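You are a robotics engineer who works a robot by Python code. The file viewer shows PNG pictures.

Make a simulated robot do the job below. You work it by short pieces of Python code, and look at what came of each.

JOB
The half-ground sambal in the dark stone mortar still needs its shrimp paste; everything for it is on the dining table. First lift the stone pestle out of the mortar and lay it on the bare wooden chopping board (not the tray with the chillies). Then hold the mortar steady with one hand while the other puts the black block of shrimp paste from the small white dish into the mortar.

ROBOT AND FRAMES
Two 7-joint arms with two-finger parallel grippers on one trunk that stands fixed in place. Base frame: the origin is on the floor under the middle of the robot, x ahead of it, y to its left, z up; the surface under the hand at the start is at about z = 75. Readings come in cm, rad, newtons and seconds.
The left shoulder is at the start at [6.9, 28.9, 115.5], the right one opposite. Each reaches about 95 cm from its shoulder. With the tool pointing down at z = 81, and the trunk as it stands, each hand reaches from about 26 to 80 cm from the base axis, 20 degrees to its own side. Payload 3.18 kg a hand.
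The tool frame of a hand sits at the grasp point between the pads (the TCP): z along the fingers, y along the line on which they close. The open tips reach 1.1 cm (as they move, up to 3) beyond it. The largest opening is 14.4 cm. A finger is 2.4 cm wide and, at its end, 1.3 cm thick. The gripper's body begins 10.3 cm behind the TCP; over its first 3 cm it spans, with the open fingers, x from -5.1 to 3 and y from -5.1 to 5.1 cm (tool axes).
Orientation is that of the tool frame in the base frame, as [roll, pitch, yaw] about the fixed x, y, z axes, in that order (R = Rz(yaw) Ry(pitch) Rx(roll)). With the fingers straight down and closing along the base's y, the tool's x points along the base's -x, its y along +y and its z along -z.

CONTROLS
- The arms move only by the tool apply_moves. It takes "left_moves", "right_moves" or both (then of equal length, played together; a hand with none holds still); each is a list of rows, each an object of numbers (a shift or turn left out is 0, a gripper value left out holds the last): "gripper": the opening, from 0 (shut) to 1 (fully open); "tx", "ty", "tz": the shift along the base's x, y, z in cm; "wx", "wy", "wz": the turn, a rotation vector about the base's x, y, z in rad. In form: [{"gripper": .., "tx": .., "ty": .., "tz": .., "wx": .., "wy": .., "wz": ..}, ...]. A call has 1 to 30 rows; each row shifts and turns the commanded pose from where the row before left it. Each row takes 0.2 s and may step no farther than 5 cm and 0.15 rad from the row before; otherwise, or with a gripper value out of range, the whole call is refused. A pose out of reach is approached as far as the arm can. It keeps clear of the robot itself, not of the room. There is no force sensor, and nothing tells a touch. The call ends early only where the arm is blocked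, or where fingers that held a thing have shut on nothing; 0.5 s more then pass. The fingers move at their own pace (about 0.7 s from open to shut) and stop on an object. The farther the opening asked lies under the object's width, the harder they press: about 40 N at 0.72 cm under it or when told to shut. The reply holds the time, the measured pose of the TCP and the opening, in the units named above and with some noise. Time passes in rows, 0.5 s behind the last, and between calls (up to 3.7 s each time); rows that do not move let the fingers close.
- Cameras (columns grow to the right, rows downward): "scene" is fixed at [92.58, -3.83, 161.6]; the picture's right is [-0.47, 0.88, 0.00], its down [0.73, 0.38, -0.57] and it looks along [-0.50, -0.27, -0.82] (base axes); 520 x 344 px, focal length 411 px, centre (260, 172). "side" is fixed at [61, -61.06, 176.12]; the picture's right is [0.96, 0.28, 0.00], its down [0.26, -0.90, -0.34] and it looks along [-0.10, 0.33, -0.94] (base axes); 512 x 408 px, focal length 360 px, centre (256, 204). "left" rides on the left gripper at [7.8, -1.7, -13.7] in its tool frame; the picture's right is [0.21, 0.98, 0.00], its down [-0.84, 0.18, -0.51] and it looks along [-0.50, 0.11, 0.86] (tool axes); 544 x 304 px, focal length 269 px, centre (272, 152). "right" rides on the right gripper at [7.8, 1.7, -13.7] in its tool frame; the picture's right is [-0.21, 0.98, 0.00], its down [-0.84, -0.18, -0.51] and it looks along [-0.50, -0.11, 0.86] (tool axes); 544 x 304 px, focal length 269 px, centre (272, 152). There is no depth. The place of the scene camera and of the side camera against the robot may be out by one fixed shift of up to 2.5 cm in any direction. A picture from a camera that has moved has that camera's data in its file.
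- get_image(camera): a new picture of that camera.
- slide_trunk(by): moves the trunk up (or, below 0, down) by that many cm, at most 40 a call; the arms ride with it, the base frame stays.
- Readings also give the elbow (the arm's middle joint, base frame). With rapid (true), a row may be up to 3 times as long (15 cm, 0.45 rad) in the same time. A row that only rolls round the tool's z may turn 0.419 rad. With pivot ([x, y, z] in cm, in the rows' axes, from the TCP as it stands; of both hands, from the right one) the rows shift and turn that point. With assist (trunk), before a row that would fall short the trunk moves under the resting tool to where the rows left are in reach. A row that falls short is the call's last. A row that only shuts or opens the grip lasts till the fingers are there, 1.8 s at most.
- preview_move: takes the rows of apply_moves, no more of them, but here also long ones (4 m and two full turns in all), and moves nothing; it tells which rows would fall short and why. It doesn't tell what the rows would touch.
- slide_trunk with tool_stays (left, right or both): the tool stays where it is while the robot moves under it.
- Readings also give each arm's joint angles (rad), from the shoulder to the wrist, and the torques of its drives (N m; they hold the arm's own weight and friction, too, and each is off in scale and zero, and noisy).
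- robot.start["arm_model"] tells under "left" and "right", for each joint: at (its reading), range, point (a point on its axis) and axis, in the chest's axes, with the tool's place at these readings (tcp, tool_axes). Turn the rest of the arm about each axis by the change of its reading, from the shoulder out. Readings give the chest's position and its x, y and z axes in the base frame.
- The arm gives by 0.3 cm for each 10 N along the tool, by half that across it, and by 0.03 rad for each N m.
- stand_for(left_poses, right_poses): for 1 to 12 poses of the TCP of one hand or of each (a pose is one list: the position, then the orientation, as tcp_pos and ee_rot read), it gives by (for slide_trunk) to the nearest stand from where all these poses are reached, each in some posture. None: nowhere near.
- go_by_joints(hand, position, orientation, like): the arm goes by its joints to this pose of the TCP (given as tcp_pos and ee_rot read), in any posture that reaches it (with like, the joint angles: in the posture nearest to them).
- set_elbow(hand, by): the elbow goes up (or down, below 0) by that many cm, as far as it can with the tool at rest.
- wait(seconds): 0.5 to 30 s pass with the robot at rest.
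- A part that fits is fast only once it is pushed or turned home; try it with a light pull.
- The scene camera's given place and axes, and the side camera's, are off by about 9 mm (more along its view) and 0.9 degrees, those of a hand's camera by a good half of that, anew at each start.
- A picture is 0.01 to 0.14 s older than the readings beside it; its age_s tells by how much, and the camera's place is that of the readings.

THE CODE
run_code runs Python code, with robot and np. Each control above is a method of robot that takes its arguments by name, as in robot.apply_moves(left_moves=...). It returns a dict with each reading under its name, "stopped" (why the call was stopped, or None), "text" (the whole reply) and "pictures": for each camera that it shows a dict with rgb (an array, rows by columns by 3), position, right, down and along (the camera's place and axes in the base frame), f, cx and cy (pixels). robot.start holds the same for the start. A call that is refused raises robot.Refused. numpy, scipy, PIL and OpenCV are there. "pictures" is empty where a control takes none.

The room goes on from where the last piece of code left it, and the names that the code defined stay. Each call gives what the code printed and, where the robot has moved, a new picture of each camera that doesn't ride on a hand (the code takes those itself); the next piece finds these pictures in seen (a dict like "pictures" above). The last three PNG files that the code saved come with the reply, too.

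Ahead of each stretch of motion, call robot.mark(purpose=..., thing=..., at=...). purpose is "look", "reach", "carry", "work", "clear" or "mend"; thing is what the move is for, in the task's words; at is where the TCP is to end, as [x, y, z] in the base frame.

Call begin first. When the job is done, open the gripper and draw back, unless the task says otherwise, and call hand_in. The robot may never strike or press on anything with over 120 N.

Request:
begin()

```text
The code runs in /workdir/runs/start0.
time: 0.0
left_tcp_pos: [41.91, -0.45, 113.55]
left_ee_rot: [3.142, 0.0, -3.141]
left_opening: 14.42
left_joint angles: [2.091, 0.182, -1.396, 1.689, -1.88, 2.185, -2.32]
left_joint torques: [12.43, 3.39, 6.71, -1.39, -0.13, -0.17, 0.13]
left_elbow: [39.58, 32.4, 131.03]
right_tcp_pos: [42.56, -49.23, 112.69]
right_ee_rot: [-3.14, 0.001, 3.14]
right_opening: 14.37
right_joint angles: [-0.072, 1.974, 0.504, 1.862, -1.848, 2.173, 2.854]
right_joint torques: [11.41, 16.16, 10.73, -5.03, -0.04, -0.07, -0.03]
right_elbow: [11.97, -61.75, 130.49]
trunk travel left (down, up): [-23.6, 13.3]
chest position: [4.83, 0.01, 115.73]
chest axes: [[0.996, 0.0, -0.0892], [0.0, 1.0, 0.0], [0.0892, 0.0, 0.996]]
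at 0 s; pictures: scene, side
```

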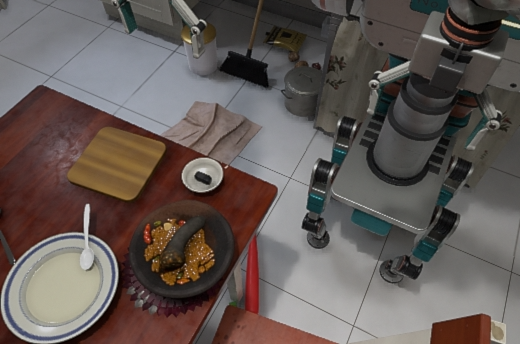

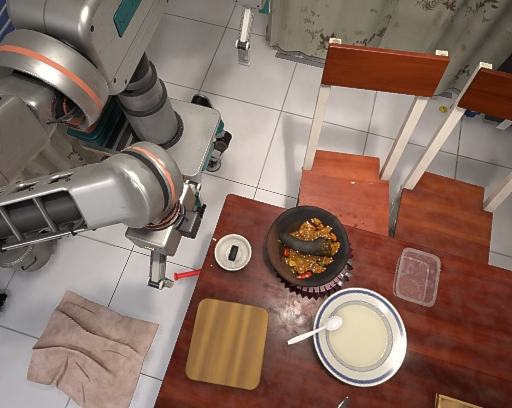

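```python
from PIL import Image
import cv2, json
print(robot.start.keys())
P={}
for c in ['scene','side','left','right']:
    r=robot.get_image(camera=c)
    P[c]=r['pictures'][c]
    print(c,{k:v for k,v in P[c].items() if k!='rgb'})
def save(p,name,box=None,s=3):
    im=Image.fromarray(np.asarray(p['rgb']).astype(np.uint8))
    if box: im=im.crop(box)
    im=im.resize((im.width*s,im.height*s),Image.BICUBIC); im.save(name)
save(P['scene'],'scene.png',(40,100,300,344),5)
save(P['side'],'side.png',(170,180,420,408),5)
save(P['right'],'right.png',None,2)
print(robot.start['arm_model'])
```

```text
dict_keys(['stopped', 'text', 'time', 'left_tcp_pos', 'left_ee_rot', 'left_opening', 'left_joint angles', 'left_joint torques', 'left_elbow', 'right_tcp_pos', 'right_ee_rot', 'right_opening', 'right_joint angles', 'right_joint torques', 'right_elbow', 'trunk travel left (down, up)', 'chest position', 'chest axes', 'pictures', 'arm_model'])
scene {'position': array([ 92.58,  -3.83, 161.6 ]), 'right': array([-0.4665,  0.8845,  0.    ]), 'down': array([ 0.7269,  0.3834, -0.5697]), 'along': array([-0.5039, -0.2658, -0.8218]), 'f': 411.0, 'cx': 260.0, 'cy': 172.0, 'age_s': 0.043}
side {'position': array([ 61.  , -61.06, 176.12]), 'right': array([0.9604, 0.2786, 0.    ]), 'down': array([ 0.2615, -0.9017, -0.3443]), 'along': array([-0.0959,  0.3307, -0.9389]), 'f': 360.3, 'cx': 256.0, 'cy': 204.0, 'age_s': 0.024}
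left {'position': array([ 34.02,  -2.09, 127.19]), 'right': array([-2.098e-01,  9.778e-01, -6.000e-04]), 'down': array([0.8424, 0.181 , 0.5074]), 'along': array([ 0.4962,  0.1059, -0.8617]), 'f': 268.9, 'cx': 272.0, 'cy': 152.0, 'age_s': 0.046}
right {'position': array([ 34.65, -47.78, 126.38]), 'right': array([ 2.098e-01,  9.777e-01, -2.000e-04]), 'down': array([ 0.8425, -0.1806,  0.5076]), 'along': array([ 0.4962, -0.1066, -0.8616]), 'f': 268.9, 'cx': 272.0, 'cy': 152.0, 'age_s': 0.027}
{'left': {'at': [2.09003, 0.18064, -1.39557, 1.68948, -1.88042, 2.18515, -2.31954], 'range': [[-1.15192, 2.96706], [-0.40143, 2.56563], [-2.56563, 2.56563], [0.03491, 2.51327], [-2.86234, 2.86234], [-2.86234, 2.86234], [-3.00197, 3.00197]], 'point': [[2.0, 21.56, 0.0], [2.0, 28.86, 0.0], [11.33, 30.82, 5.33], [33.3, 32.37, 18.52], [35.61, 22.0, 22.05], [34.82, -0.47, 26.16], [35.31, -0.47, 20.68]], 'axis': [[0.0, -1.0, 0.0], [-0.4962, 0.0, 0.8682], [-0.854, -0.1797, -0.4882], [0.5158, -0.1715, -0.8393], [0.0345, 0.9831, -0.1797], [0.5871, 0.5896, 0.5547], [-0.0892, 0.0, 0.996]], 'slides': [False, False, False, False, False, False, False], 'tcp': [37.06, -0.47, 1.16], 'tool_axes': [[-0.996, -0.0001, -0.0892], [-0.0001, 1.0, 0.0], [0.0892, 0.0, -0.996]]}, 'right': {'at': [-0.07208, 1.97449, 0.50457, 1.86279, -1.84778, 2.17241, 2.85361], 'range': [[-1.15192, 2.96706], [-0.40143, 2.56563], [-2.56563, 2.56563], [0.03491, 2.51327], [-2.86234, 2.86234], [-2.86234, 2.86234], [-3.00197, 3.00197]], 'point': [[2.0, -21.56, 0.0], [2.0, -28.86, 0.0], [2.31, -38.9, 4.28], [5.86, -61.74, 15.45], [16.0, -59.52, 19.67], [35.62, -49.32, 25.41], [36.1, -49.32, 19.93]], 'axis': [[0.0, -1.0, 0.0], [-0.9974, 0.0, 0.0721], [0.0283, -0.9196, 0.3918], [-0.4241, 0.3439, 0.8378], [0.8587, 0.4465, 0.2514], [0.2903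, 0.83, -0.4763], [0.0887, 0.0, -0.9961]], 'slides': [False, False, False, False, False, False, False], 'tcp': [37.84, -49.32, 0.41], 'tool_axes': [[-0.9961, 0.0012, -0.0887], [0.0012, 1.0, 0.0001], [0.0887, 0.0, -0.9961]]}}
at 0 s; pictures: scene.png, side.png, right.png
```

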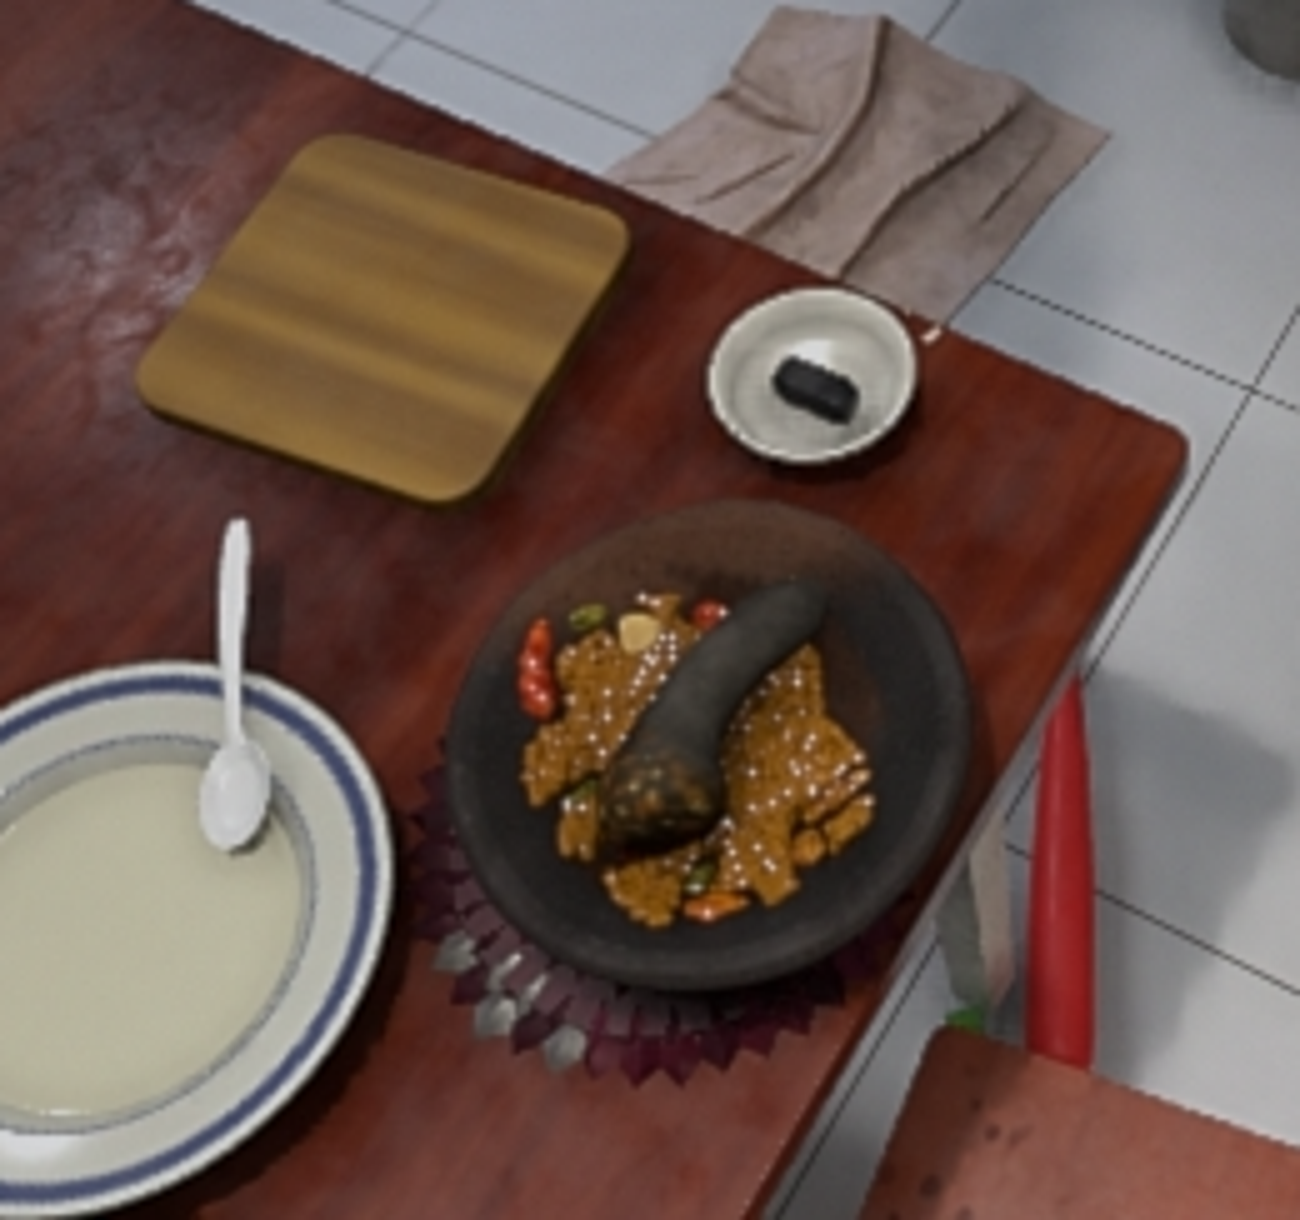

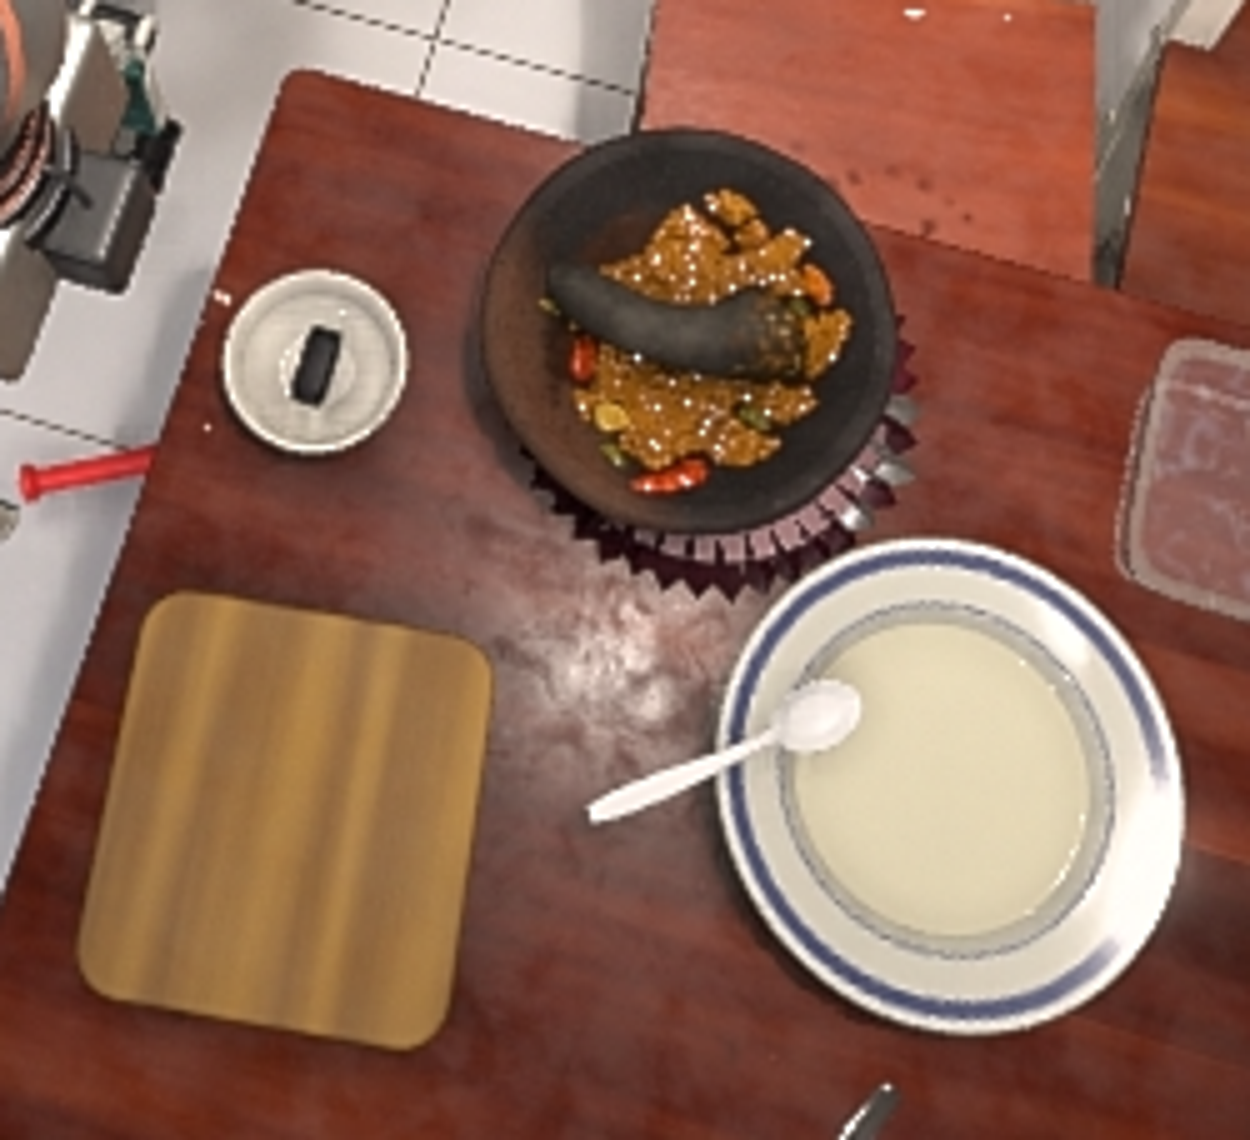

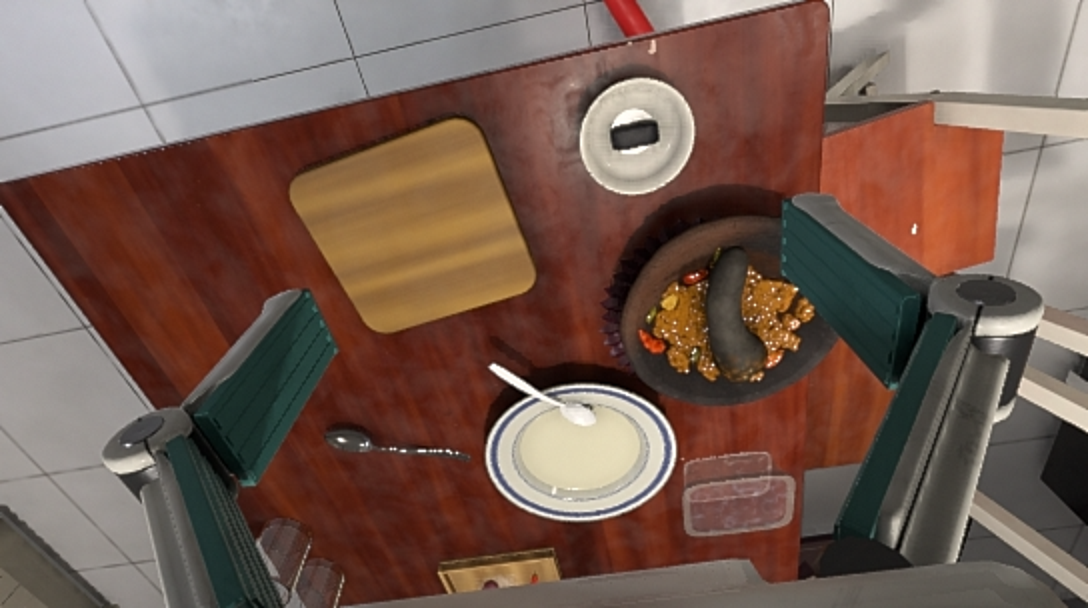

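```python
save(P['left'],'left.png',None,2)
save(P['right'],'right.png',(270,20,440,220),6)
save(P['left'],'left2.png',(60,40,260,240),6)
```

```text
at 0 s; pictures: left.png, right.png, left2.png
```

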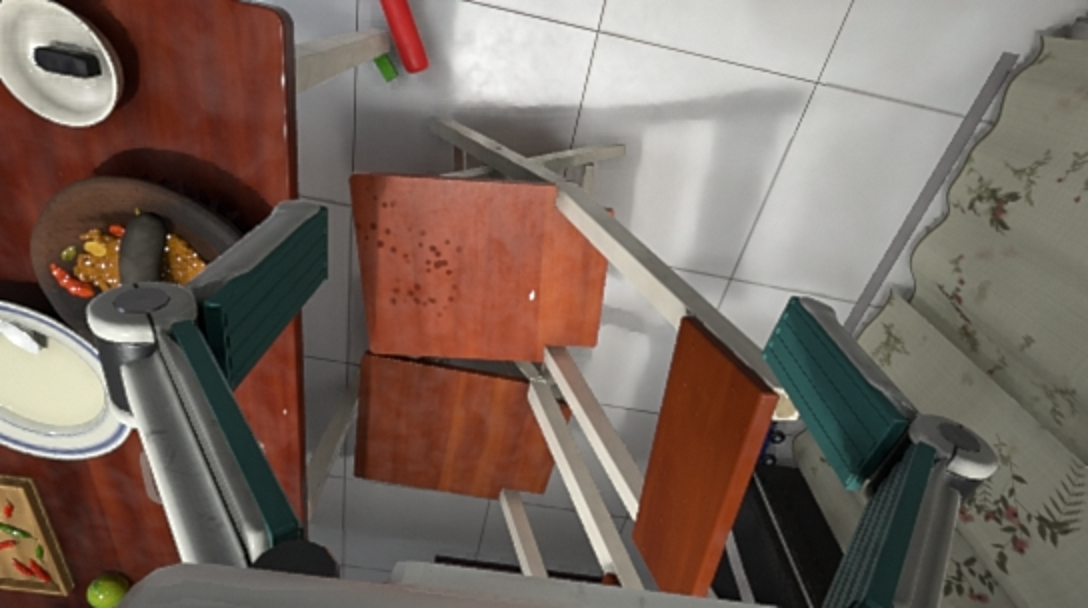

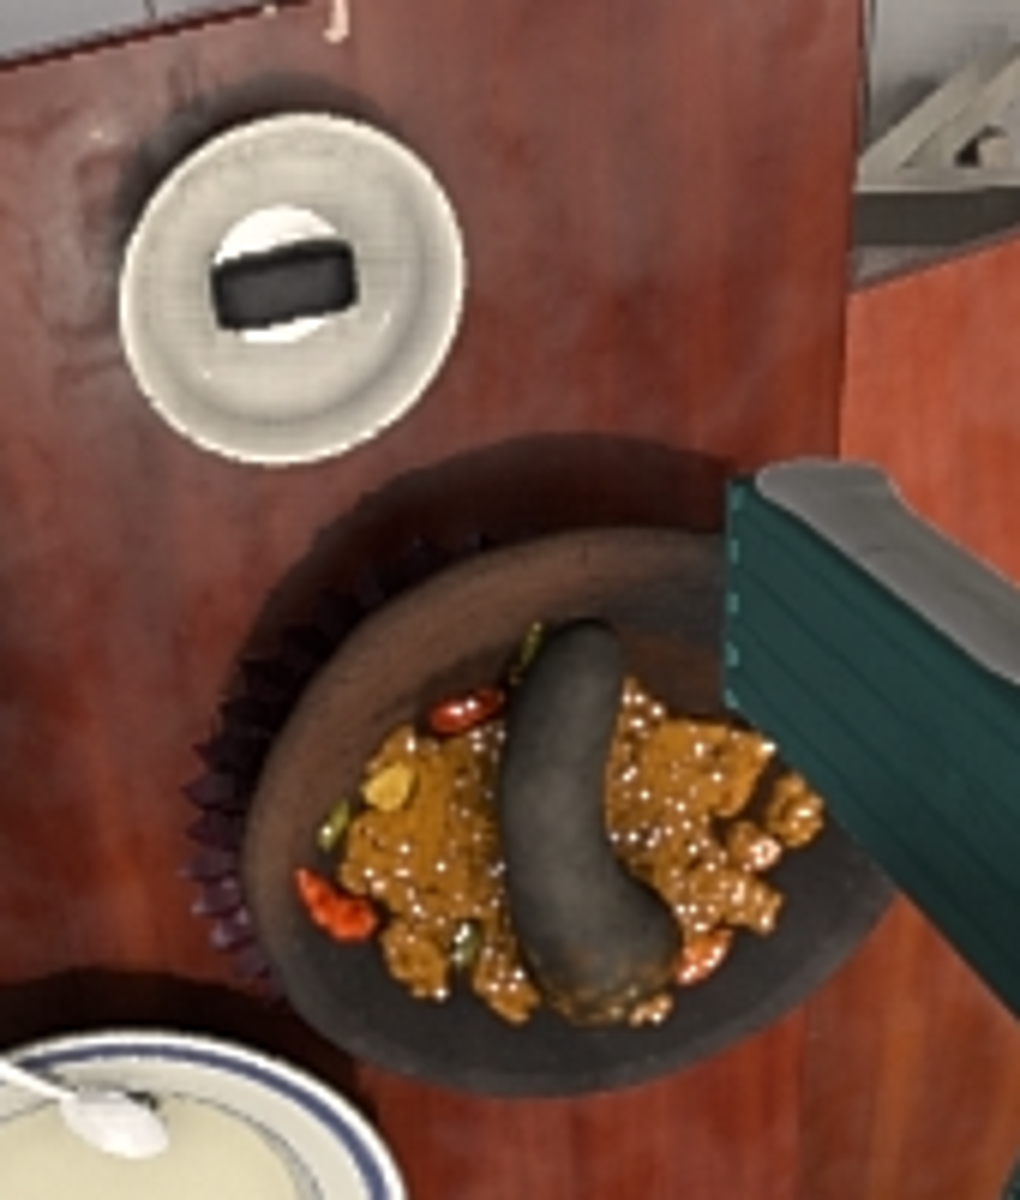

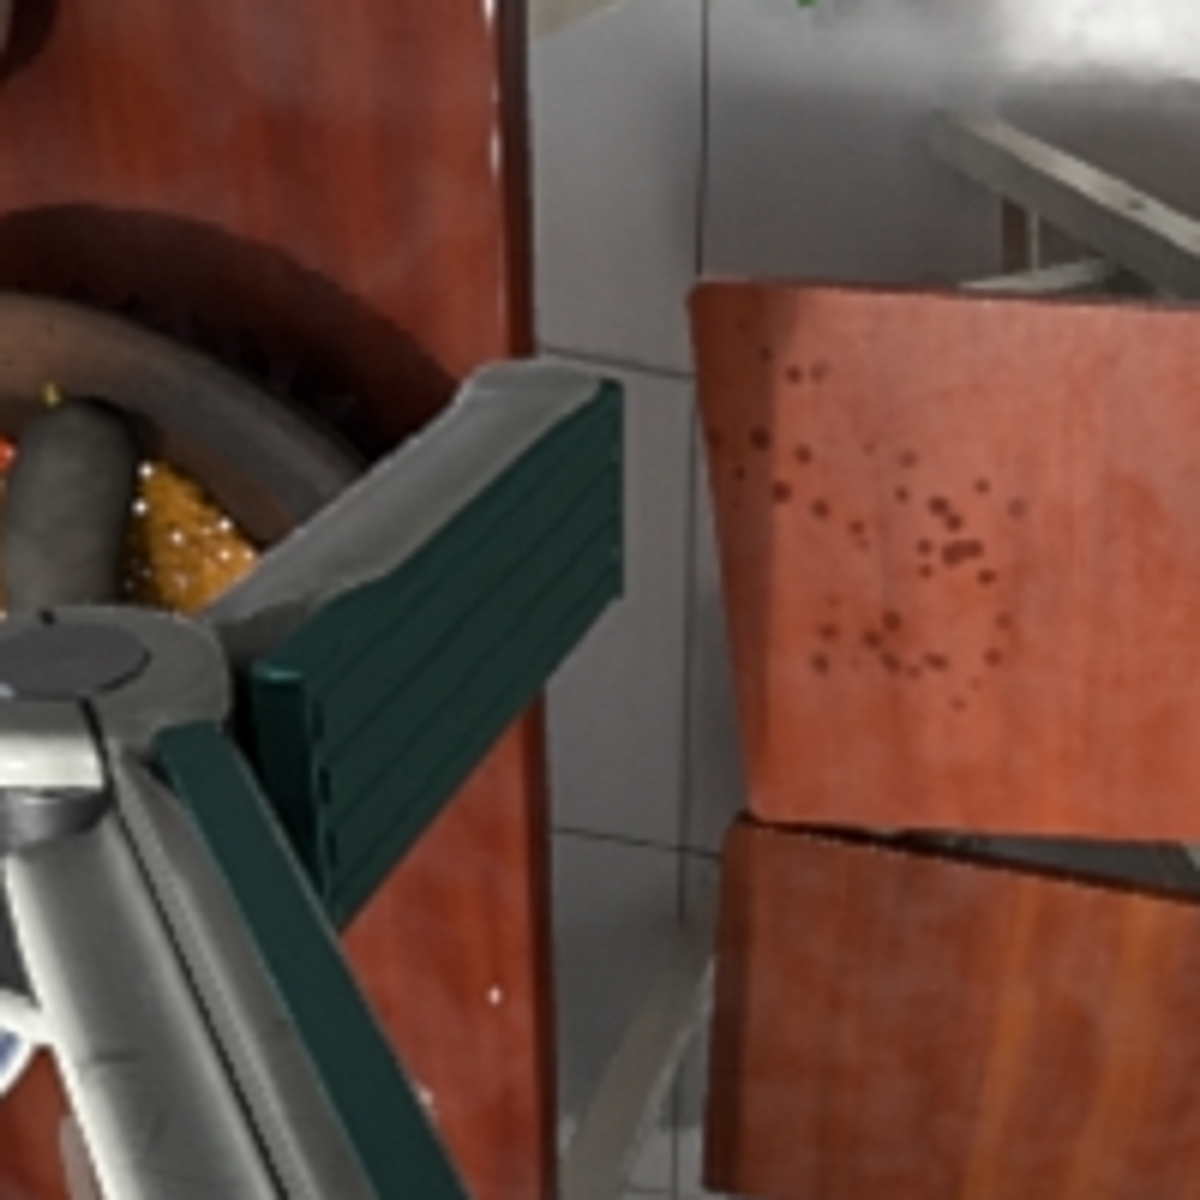

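```python
from scipy.spatial.transform import Rotation as Rot
from scipy.optimize import least_squares
def ray(p,uv):
    d=np.array(p['along'])+np.array(p['right'])*(uv[0]-p['cx'])/p['f']+np.array(p['down'])*(uv[1]-p['cy'])/p['f']
    return np.array(p['position'],float),d/np.linalg.norm(d)
def proj(p,X):
    d=np.array(X,float)-np.array(p['position'])
    z=d@np.array(p['along'])
    return np.stack([p['cx']+p['f']*(d@np.array(p['right']))/z,p['cy']+p['f']*(d@np.array(p['down']))/z],-1)
def onz(p,uv,z):
    o,d=ray(p,uv); return o+d*(z-o[2])/d[2]
def tri(obs):
    A=np.zeros((3,3));b=np.zeros(3)
    for p,uv in obs:
        o,d=ray(p,uv);M=np.eye(3)-np.outer(d,d);A+=M;b+=M@o
    X=np.linalg.solve(A,b)
    return X,[np.round(proj(p,X)-uv,1) for p,uv in obs]
sc=lambda u,v:np.array([40+u/5,100+v/5]); sd=lambda u,v:np.array([170+u/5,180+v/5]); rr=lambda u,v:np.array([270+u/6,20+v/6]); h2=lambda u,v:np.array([u/2,v/2])
F={'paste':dict(scene=sc(815,383),side=sd(316,365),right=rr(285,283),left=h2(66,58)),
'garlic':dict(scene=sc(638,632),side=sd(610,417),right=rr(389,787),left=h2(95,248)),
'chili':dict(scene=sc(537,672),side=sd(672,478),right=rr(335,908),left=h2(72,281)),
'green':dict(scene=sc(588,617),side=sd(614,455),right=rr(333,825),left=h2(69,254)),
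'spoonend':dict(scene=sc(237,522),side=sd(590,816),right=h2(491,367)),
'corner':dict(scene=sc(1183,435),side=sd(292,73),right=h2(825,3),left=h2(281,12)),
'orange':dict(scene=sc(716,906),side=sd(817,285),right=rr(703,957)),
'dishc':dict(scene=sc(813,375),side=sd(315,362),right=rr(293,289)),
'seatdot':dict(side=sd(914,13),right=h2(914,229),left=h2(532,295)),
'tabledot':dict(scene=sc(932,335),side=sd(222,297),right=rr(337,32)),
}
for k,o in F.items():
    X,r=tri([(P[c],uv) for c,uv in o.items()]);print(k,X.round(1),r)
    if 'left' in o and 'right' in o: print('   hands',tri([(P[c],o[c]) for c in('left','right')]))
save(P['left'],'left2.png',(0,0,170,190),6)
save(P['right'],'right.png',(130,40,350,270),5)
```

```text
paste [ 48.2 -42.2  76.1] [array([4. , 2.2]), array([-2.3,  1.2]), array([-0.5,  2.7]), array([-3.7,  1. ])]
   hands (array([ 47.96601795, -42.01728073,  75.56981342]), [array([-0. , -0.5]), array([0.1, 0.5])])
garlic [ 64.9 -41.   79. ] [array([2.9, 2.2]), array([-1.6,  1.2]), array([0.4, 1.9]), array([-2.8, -0. ])]
   hands (array([ 64.99685237, -40.96154694,  78.39159319]), [array([ 0.1, -0.8]), array([0.2, 0.7])])
chili [ 68.8 -43.4  79.8] [array([2.9, 2.3]), array([-1.6,  1.2]), array([0.4, 1.4]), array([-2.9,  0.4])]
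   hands (array([ 69.00449397, -43.41723234,  79.14486049]), [array([ 0. , -0.3]), array([0.1, 0.3])])
green [ 65.6 -43.1  79.8] [array([2.8, 2.3]), array([-1.5,  1.2]), array([0.6, 2. ]), array([-3. , -0.3])]
   hands (array([ 65.77572405, -43.08064902,  79.01366577]), [array([ 0.2, -1. ]), array([0.2, 0.9])])
spoonend [ 68.8 -60.9  79.5] [array([1.7, 0.9]), array([-1.7,  1.4]), array([0.8, 2. ])]
corner [ 41.1 -24.9  74.1] [array([4.7, 2.2]), array([-2.2,  0.7]), array([-1.4,  2.2]), array([-4.9,  1.7])]
   hands (array([ 40.79383461, -24.38648443,  73.32625361]), [array([-0. ,  0.5]), array([-0. , -0.5])])
orange [ 73.9 -30.9  80. ] [array([1.9, 1.2]), array([-1.9,  0.9]), array([0. , 2.6])]
dishc [ 48.3 -42.3  77.8] [array([3.1, 0.5]), array([-2. ,  0.9]), array([-0.9,  4.9])]
seatdot [82.3  6.1 41.4] [array([-0.6,  0.3]), array([-0.1, -0.1]), array([0.3, 0.7])]
   hands (array([82.0066063 ,  5.88062669, 41.67933144]), [array([-0.1,  0.3]), array([-0.1, -0.4])])
tabledot [ 41.9 -39.7  75.1] [array([ 2.4, -0.1]), array([-1.5,  1.1]), array([-0.1,  4. ])]
at 0 s; pictures: left2.png, right.png
```

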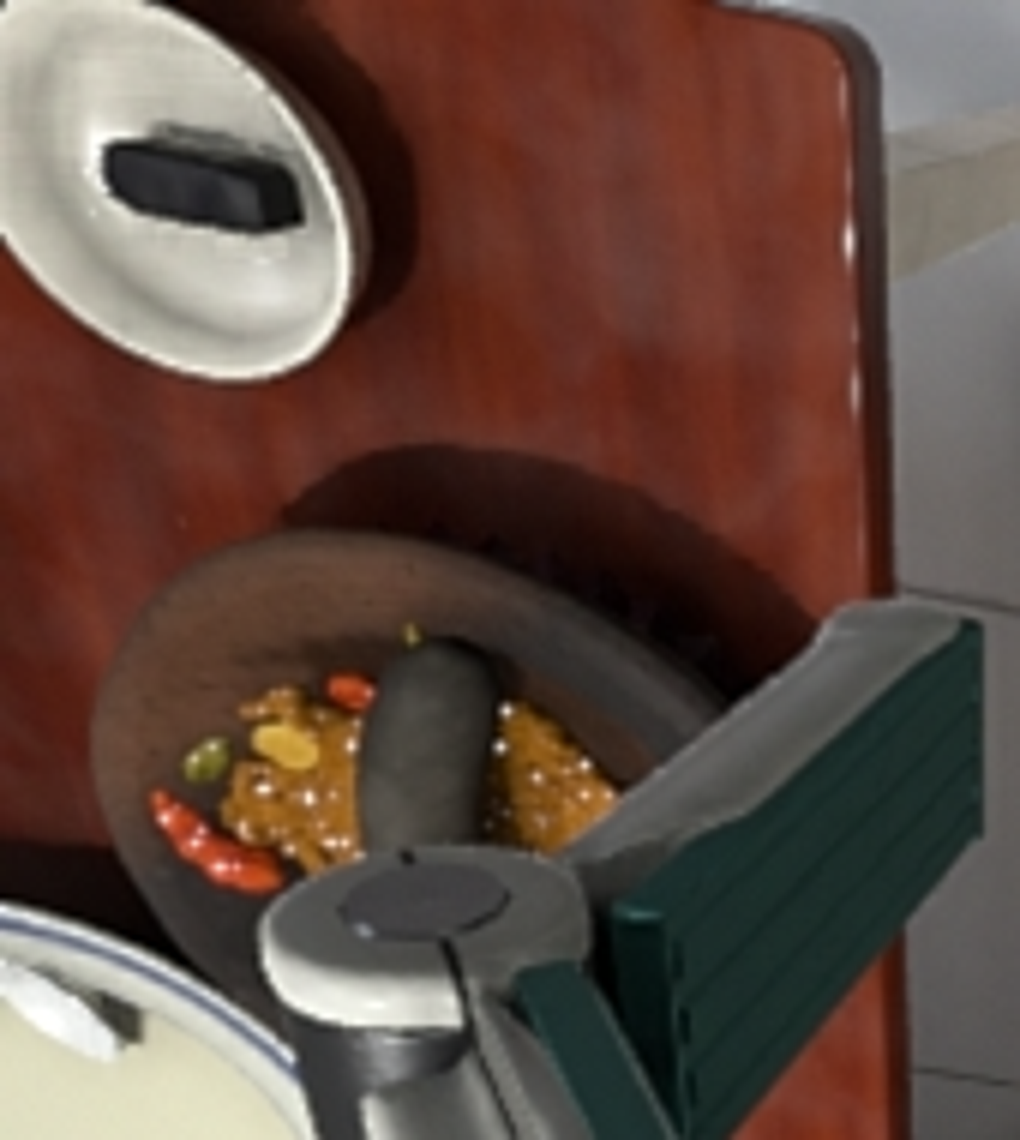

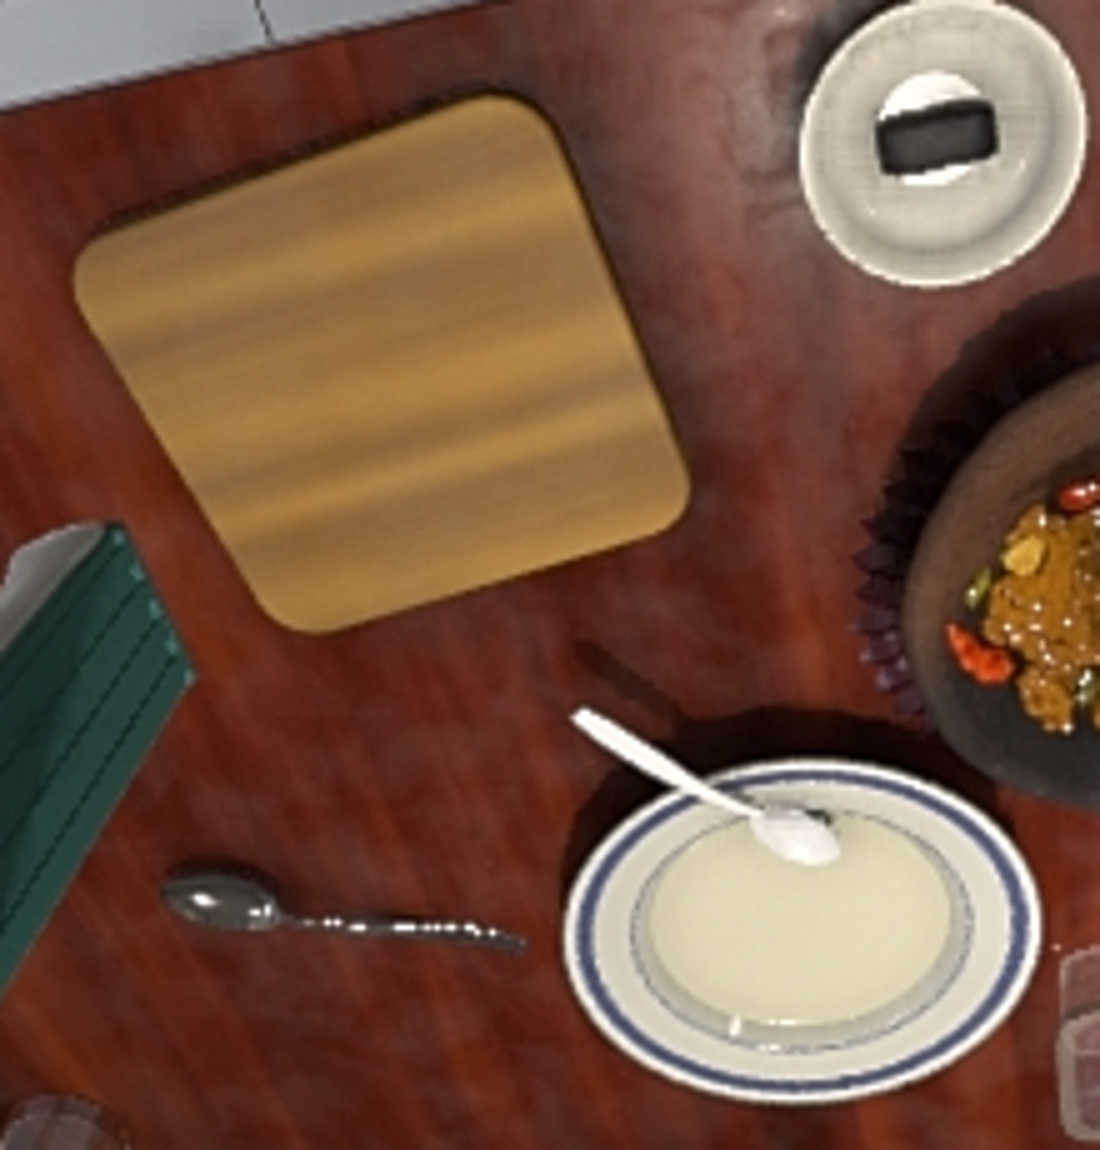

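```python
l6=lambda u,v:np.array([u/6,v/6]); r5=lambda u,v:np.array([130+u/5,40+v/5])
F['garlic']['left']=l6(285,745);F['green']['left']=l6(207,759);F['paste']['left']=l6(203,185);F['paste']['scene']=sc(815,388)
F['chilitip']=dict(scene=sc(543,620),side=sd(633,487),right=rr(298,871),left=l6(155,793))
F['spoonend']['right']=r5(577,714)
F.pop('dishc');F.pop('corner')
C={'mortar':dict(scene=[sc(*a) for a in [(447,750),(470,670),(520,595),(600,535),(680,505),(750,499),(830,515),(900,565),(950,635),(973,720),(960,800),(915,885),(840,950),(760,982),(680,990),(600,970),(520,915),(465,835)]],
side=[sd(*a) for a in [(482,330),(495,255),(540,185),(610,140),(685,128),(760,143),(830,185),(880,255),(896,330),(885,400),(840,475),(770,520),(695,533),(610,517),(540,470),(495,400)]],
right=[rr(*a) for a in [(243,860),(262,770),(320,675),(400,598),(500,548),(620,526),(720,533),(890,905),(820,985),(720,1055),(620,1090),(540,1097),(430,1082),(330,1035),(265,950)]],
left=[l6(*a) for a in [(92,745),(110,660),(170,580),(260,538),(350,530),(450,545),(560,585),(660,645),(725,705),(105,830),(150,910),(210,975)]]),
'dish':dict(scene=[sc(*a) for a in [(707,378),(730,322),(775,293),(820,286),(870,298),(905,330),(918,372),(900,420),(855,453),(805,465),(755,452),(720,420)]],
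side=[sd(*a) for a in [(222,362),(245,300),(315,269),(380,295),(408,360),(385,422),(315,455),(248,428)]],
right=[rr(*a) for a in [(119,305),(150,200),(220,135),(310,112),(400,140),(455,215),(465,280),(440,365),(370,438),(280,464),(190,440),(135,375)]],
left=[l6(*a) for a in [(200,0),(280,75),(335,165),(357,260),(335,335),(290,370),(230,381),(150,365),(70,315),(0,238)]])}
cams=['scene','side','left','right']
def adj(p,d):
    # d: shift and rotation in camera's own axes
    B=np.stack([p['right'],p['down'],p['along']],1)
    q=dict(p);q['position']=np.array(p['position'])+B@d[:3]
    B2=B@Rot.from_rotvec(d[3:]).as_matrix()
    q['right'],q['down'],q['along']=B2.T
    return q
names=list(F)
x0=np.concatenate([np.zeros(24)]+[tri([(P[c],uv) for c,uv in F[k].items()])[0] for k in names]+[[66,-35,82,12],[48,-42,78,5.5]])
def res(x):
    Q={c:adj(P[c],x[6*i:6*i+6]) for i,c in enumerate(cams)}
    r=[]
    for i,c in enumerate(cams):
        s=(1.4,0.01) if i<2 else (0.3,0.006)
        r+=list(x[6*i:6*i+3]/s[0])+list(x[6*i+3:6*i+6]/s[1])
    for j,k in enumerate(names):
        X=x[24+3*j:27+3*j]
        for c,uv in F[k].items(): r+=list((proj(Q[c],X)-uv)/0.5)
    for j,k in enumerate(C):
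        cc=x[len(x)-8+4*j:][:4]
        for c,pts in C[k].items():
            for uv in pts: r.append((np.linalg.norm(onz(Q[c],uv,cc[2])[:2]-cc[:2])-cc[3])/0.25)
    return np.array(r)
s=least_squares(res,x0);x=s.x
print(s.cost,x[:24].reshape(4,6).round(3));
for j,k in enumerate(names):print(k,x[24+3*j:27+3*j].round(2))
print(x[-8:].round(2))
D={c:x[6*i:6*i+6] for i,c in enumerate(cams)}
Q={c:adj(P[c],D[c]) for c in cams}
for nm,o in {'b1':dict(scene=sc(622,215),side=sd(158,600),right=r5(528,101)),'b2':dict(scene=sc(452,499),side=sd(484,648),right=r5(686,517)),'b3':dict(scene=sc(139,388),side=sd(432,1042),right=r5(288,628)),'b4':dict(scene=sc(323,137),side=sd(85,985),right=r5(77,258)),
 'ptip':dict(scene=sc(806,598),side=sd(570,280),right=rr(583,655),left=l6(440,680)),
 'phead':dict(scene=sc(660,800),side=sd(775,335),right=rr(600,950))}.items():
    print(nm,tri([(Q[c],uv) for c,uv in o.items()]))
```

```text
21.52565867124363 [[ 6.220e-01 -3.140e-01 -1.447e+00 -8.000e-03  9.000e-03  3.000e-03]
 [-5.360e-01  8.500e-02 -2.950e-01  1.000e-03 -3.000e-03 -1.000e-03]
 [-1.420e-01 -9.300e-02 -6.500e-02  2.000e-03  2.000e-03  6.000e-03]
 [ 1.560e-01  1.100e-02  1.030e-01  3.000e-03  1.000e-03 -4.000e-03]]
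paste [ 47.84 -41.91  75.47]
garlic [ 64.51 -40.79  78.57]
chili [ 68.46 -43.23  79.32]
green [ 65.18 -42.88  79.23]
spoonend [ 68.5  -60.76  78.6 ]
orange [ 73.7  -30.42  78.93]
seatdot [81.44  5.84 41.88]
tabledot [ 41.23 -39.25  73.7 ]
chilitip [ 66.46 -44.33  79.78]
[ 67.23 -34.73  79.71  11.41  47.85 -41.97  76.99   5.29]
b1 (array([ 43.49424102, -56.59198276,  76.05800481]), [array([0.8, 0.4]), array([-0.2, -0.6]), array([-1.6,  1.2])])
b2 (array([ 61.44915659, -54.31209308,  75.49040666]), [array([ 0.8, -0.7]), array([0.8, 0.9]), array([ 0.4, -0.2])])
b3 (array([ 63.69498565, -73.28092919,  74.83455458]), [array([-1.1, -0.1]), array([-0.6, -0.1]), array([ 1. , -0.4])])
b4 (array([ 45.86513699, -75.76333642,  74.42572204]), [array([0.1, 0.5]), array([-0.6, -0.4]), array([-0.4,  0.7])])
ptip (array([ 60.2116421 , -34.42320675,  79.99981089]), [array([-0.5,  0.4]), array([-0.8,  0.1]), array([0.8, 0.8]), array([ 0.4, -0.4])])
phead (array([ 71.52729084, -34.44732808,  80.6077624 ]), [array([-0.3,  1. ]), array([-1.3, -0.1]), array([0.3, 0.9])])
at 0 s; pictures: none, as the robot has not moved
```

```python
from scipy.spatial.transform import Slerp
from scipy.interpolate import PchipInterpolator
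S=dict(robot.start)
def Rof(e): return Rot.from_euler('xyz',e)
R0=Rof([np.pi,0,np.pi])
def Rdown(yaw): return Rot.from_euler('z',yaw)*R0
def Rrim(az,elev):
    # tool z points along azimuth az, elev below horizontal; y in the vertical plane
    h=np.array([np.cos(az),np.sin(az),0]);z=h*np.cos(elev)-np.array([0,0,1])*np.sin(elev)
    y=-(h*np.sin(elev)+np.array([0,0,1])*np.cos(elev))
    return Rot.from_matrix(np.stack([np.cross(y,z),y,z],1))
def pose(p,R): return [float(v) for v in p]+[float(v) for v in R.as_euler('xyz')]
def row(dp,w,g=None):
    r=dict(zip(['tx','ty','tz','wx','wy','wz'],[float(v) for v in list(dp)+list(w)]))
    if g is not None:r['gripper']=float(g)
    return r
def longrows(h,wps):
    p=np.array(S[h+'_tcp_pos']);R=Rof(S[h+'_ee_rot']);out=[]
    for q,Rq in wps:
        out.append(row(np.array(q)-p,(Rq*R.inv()).as_rotvec()));p=np.array(q);R=Rq
    return out
print(robot.preview_move(right_moves=longrows('right',[([67,-35.5,95],R0),([68,-35.5,81.5],R0),([68,-35.5,92],R0),([55,-65,90],Rdown(0.3)),([55,-65,79],Rdown(0.3)),([55,-65,90],Rdown(0.3)),([48,-42,88],Rdown(1.57)),([48,-42,78],Rdown(1.57)),([48,-42,90],Rdown(1.57)),([67,-35,90],Rdown(1.57)),([67,-35,82],Rdown(1.57))]))['text'])
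M=np.array([67.2,-34.7,80])
for azd in (-45,-60,-75,-90):
  for el in (35,45,55):
    az=np.radians(azd);R=Rrim(az,np.radians(el));p=M-10.8*np.array([np.cos(az),np.sin(az),0])
    t=robot.preview_move(left_moves=longrows('left',[(p-8*R.as_matrix()[:,2],R),(p,R)]))['text']
    print(azd,el,p.round(1),R.as_matrix()[:,0].round(2),t)
```

```text
right hand would fall short: row 1, 2, 3, 4, 11 (row 1: joint 1, 7 at its end (1 is at the shoulder); short by 14.3 cm and 0.0 rad; another posture of the arm reaches the last pose; with assist the robot looks for a place from which the rows are in reach)
-45 35 [ 59.6 -27.1  80. ] [-0.71 -0.71  0.  ] left hand would fall short: row 1, 2 (row 1: joint 5 at its end (1 is at the shoulder); short by 2.6 cm and 0.087 rad; the last pose is in reach with the trunk moved by -15.0 cm; with assist the robot looks for a place from which the rows are in reach)
-45 45 [ 59.6 -27.1  80. ] [-0.71 -0.71 -0.  ] every row is in reach
-45 55 [ 59.6 -27.1  80. ] [-0.71 -0.71  0.  ] every row is in reach
-60 35 [ 61.8 -25.3  80. ] [-0.87 -0.5  -0.  ] every row is in reach
-60 45 [ 61.8 -25.3  80. ] [-0.87 -0.5  -0.  ] every row is in reach
-60 55 [ 61.8 -25.3  80. ] [-0.87 -0.5   0.  ] every row is in reach
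-75 35 [ 64.4 -24.3  80. ] [-0.97 -0.26  0.  ] every row is in reach
-75 45 [ 64.4 -24.3  80. ] [-0.97 -0.26  0.  ] every row is in reach
-75 55 [ 64.4 -24.3  80. ] [-0.97 -0.26  0.  ] every row is in reach
-90 35 [ 67.2 -23.9  80. ] [-1. -0. -0.] left hand would fall short: row 2 (row 2: joint 7 at its end (1 is at the shoulder); short by 7.3 cm and 0.0 rad; the last pose is in reach with the trunk moved by -10.0 cm; with assist the robot looks for a place from which the rows are in reach)
-90 45 [ 67.2 -23.9  80. ] [-1. -0. -0.] left hand would fall short: row 2 (row 2: the arm would meet the robot's body; short by 4.7 cm and 0.0 rad; the last pose is in reach with the trunk moved by -15.0 cm; with assist the robot looks for a place from which the rows are in reach)
-90 55 [ 67.2 -23.9  80. ] [-1. -0.  0.] left hand would fall short: row 2 (row 2: the arm would meet the robot's body; short by 6.9 cm and 0.0 rad; the last pose is in reach with the trunk moved by -15.0 cm; with assist the robot looks for a place from which the rows are in reach)
at 0 s; pictures: scene, side
```

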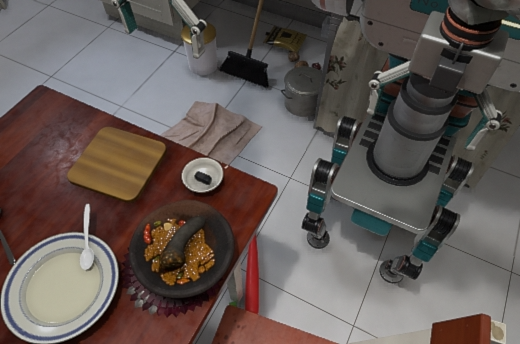

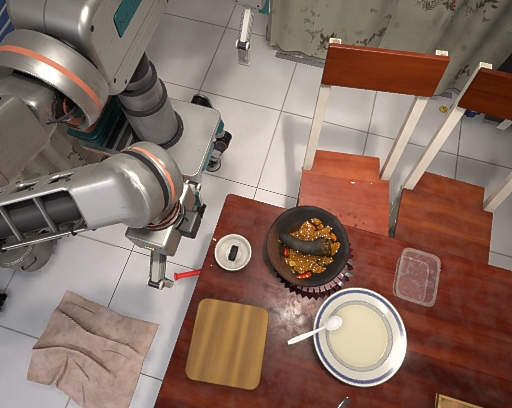

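```python
pi=np.pi
def prev(h,wps): return robot.preview_move(**{h+'_moves':longrows(h,wps)})['text']
for yb,yp,ym in ((pi,pi/2,pi/2),(pi/2,pi/2,pi/2),(2.4,pi/2,2.2),(pi,3*pi/2,3*pi/2)):
    print(yb,yp,ym,prev('right',[([55,-42,104],Rdown(pi/2)),([67,-35.5,95],Rdown(pi)),([68,-35.5,81.5],Rdown(pi)),([68,-35.5,92],Rdown(pi)),([55,-65,90],Rdown(yb)),([55,-65,79],Rdown(yb)),([55,-65,90],Rdown(yb)),([48,-42,88],Rdown(yp)),([48,-42,78],Rdown(yp)),([48,-42,90],Rdown(yp)),([67,-35,90],Rdown(ym)),([67,-35,82],Rdown(ym))]))
AM=robot.start['arm_model']
def fk(h,q,S_=None):
    S_=S_ or S
    m=AM[h];T=np.eye(4);pts=[]
    Tc=np.eye(4);Tc[:3,:3]=np.array(S_['chest axes']).T;Tc[:3,3]=S_['chest position']
    T=Tc.copy()
    for i in range(7):
        a=np.array(m['axis'][i]);p=np.array(m['point'][i]);pts.append((T@np.r_[p,1])[:3])
        R=Rot.from_rotvec(a/np.linalg.norm(a)*(q[i]-m['at'][i])).as_matrix();E=np.eye(4);E[:3,:3]=R;E[:3,3]=p-R@p;T=T@E
    return (T@np.r_[m['tcp'],1])[:3],T[:3,:3]@np.array(m['tool_axes']).T,np.array(pts)
print(fk('right',S['right_joint angles']))
# top-down rectified views at the pestle's axis height
def rect(p,z,x0,x1,y0,y1,s=40):
    xs=np.arange(x0,x1,1/s);ys=np.arange(y1,y0,-1/s);X,Y=np.meshgrid(xs,ys)
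    uv=proj(p,np.stack([X,Y,np.full_like(X,z)],-1))-0.5
    im=cv2.remap(np.asarray(p['rgb']).astype(np.uint8),uv[...,0].astype('f4'),uv[...,1].astype('f4'),cv2.INTER_CUBIC)
    im=(255*(im/255.)**0.7).astype(np.uint8)
    for x in range(int(np.ceil(x0/2))*2,int(x1)+1,2):
        cv2.putText(im,str(x),(int((x-x0)*s)-8,12),0,0.4,(255,255,0),1)
        for y in range(int(np.ceil(y0/2))*2,int(y1)+1,2):
            cv2.circle(im,(int((x-x0)*s),int((y1-y)*s)),1,(0,255,255),-1)
    for y in range(int(np.ceil(y0/2))*2,int(y1)+1,2): cv2.putText(im,str(y),(0,int((y1-y)*s)+4),0,0.4,(255,255,0),1)
    return im
ims=[rect(Q[c],80.2,54,80,-48,-22,22) for c in cams]
Image.fromarray(np.vstack([np.hstack(ims[:2]),np.hstack(ims[2:])])).save('rect.png')
```

```text
3.141592653589793 1.5707963267948966 1.5707963267948966 right hand would fall short: row 3, 4, 12 (row 3: joint 1, 2 at its end (1 is at the shoulder); short by 5.7 cm and 0.0 rad; another posture of the arm reaches the last pose; with assist the robot looks for a place from which the rows are in reach)
1.5707963267948966 1.5707963267948966 1.5707963267948966 right hand would fall short: row 3, 4, 12 (row 3: joint 1, 2 at its end (1 is at the shoulder); short by 5.7 cm and 0.0 rad; another posture of the arm reaches the last pose; with assist the robot looks for a place from which the rows are in reach)
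2.4 1.5707963267948966 2.2 right hand would fall short: row 3, 4, 12 (row 3: joint 1, 2 at its end (1 is at the shoulder); short by 5.7 cm and 0.0 rad; another posture of the arm reaches the last pose; with assist the robot looks for a place from which the rows are in reach)
3.141592653589793 4.71238898038469 4.71238898038469 right hand would fall short: row 3, 4, 12 (row 3: joint 1, 2 at its end (1 is at the shoulder); short by 5.7 cm and 0.0 rad; another posture of the arm reaches the last pose; with assist the robot looks for a place from which the rows are in reach)
(array([ 42.55140579, -49.33677177, 112.7496962 ]), array([[-1.00002367e+00,  2.91643802e-03, -1.07073035e-03],
       [ 2.91169353e-03,  9.99996250e-01,  6.75817971e-04],
       [ 1.07269449e-03,  6.65826460e-04, -1.00002697e+00]]), array([[  6.822     , -21.55      , 115.5516    ],
       [  6.822     , -28.85      , 115.5516    ],
       [  7.51140652, -38.89210149, 119.78202713],
       [ 12.0415248 , -61.73829525, 130.57844822],
       [ 22.5201473 , -59.5310379 , 133.87686962],
       [ 42.58443592, -49.35374044, 137.84769983],
       [ 42.57059855, -49.35001243, 132.34681202]]))
at 0 s; pictures: scene, side, rect.png
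```

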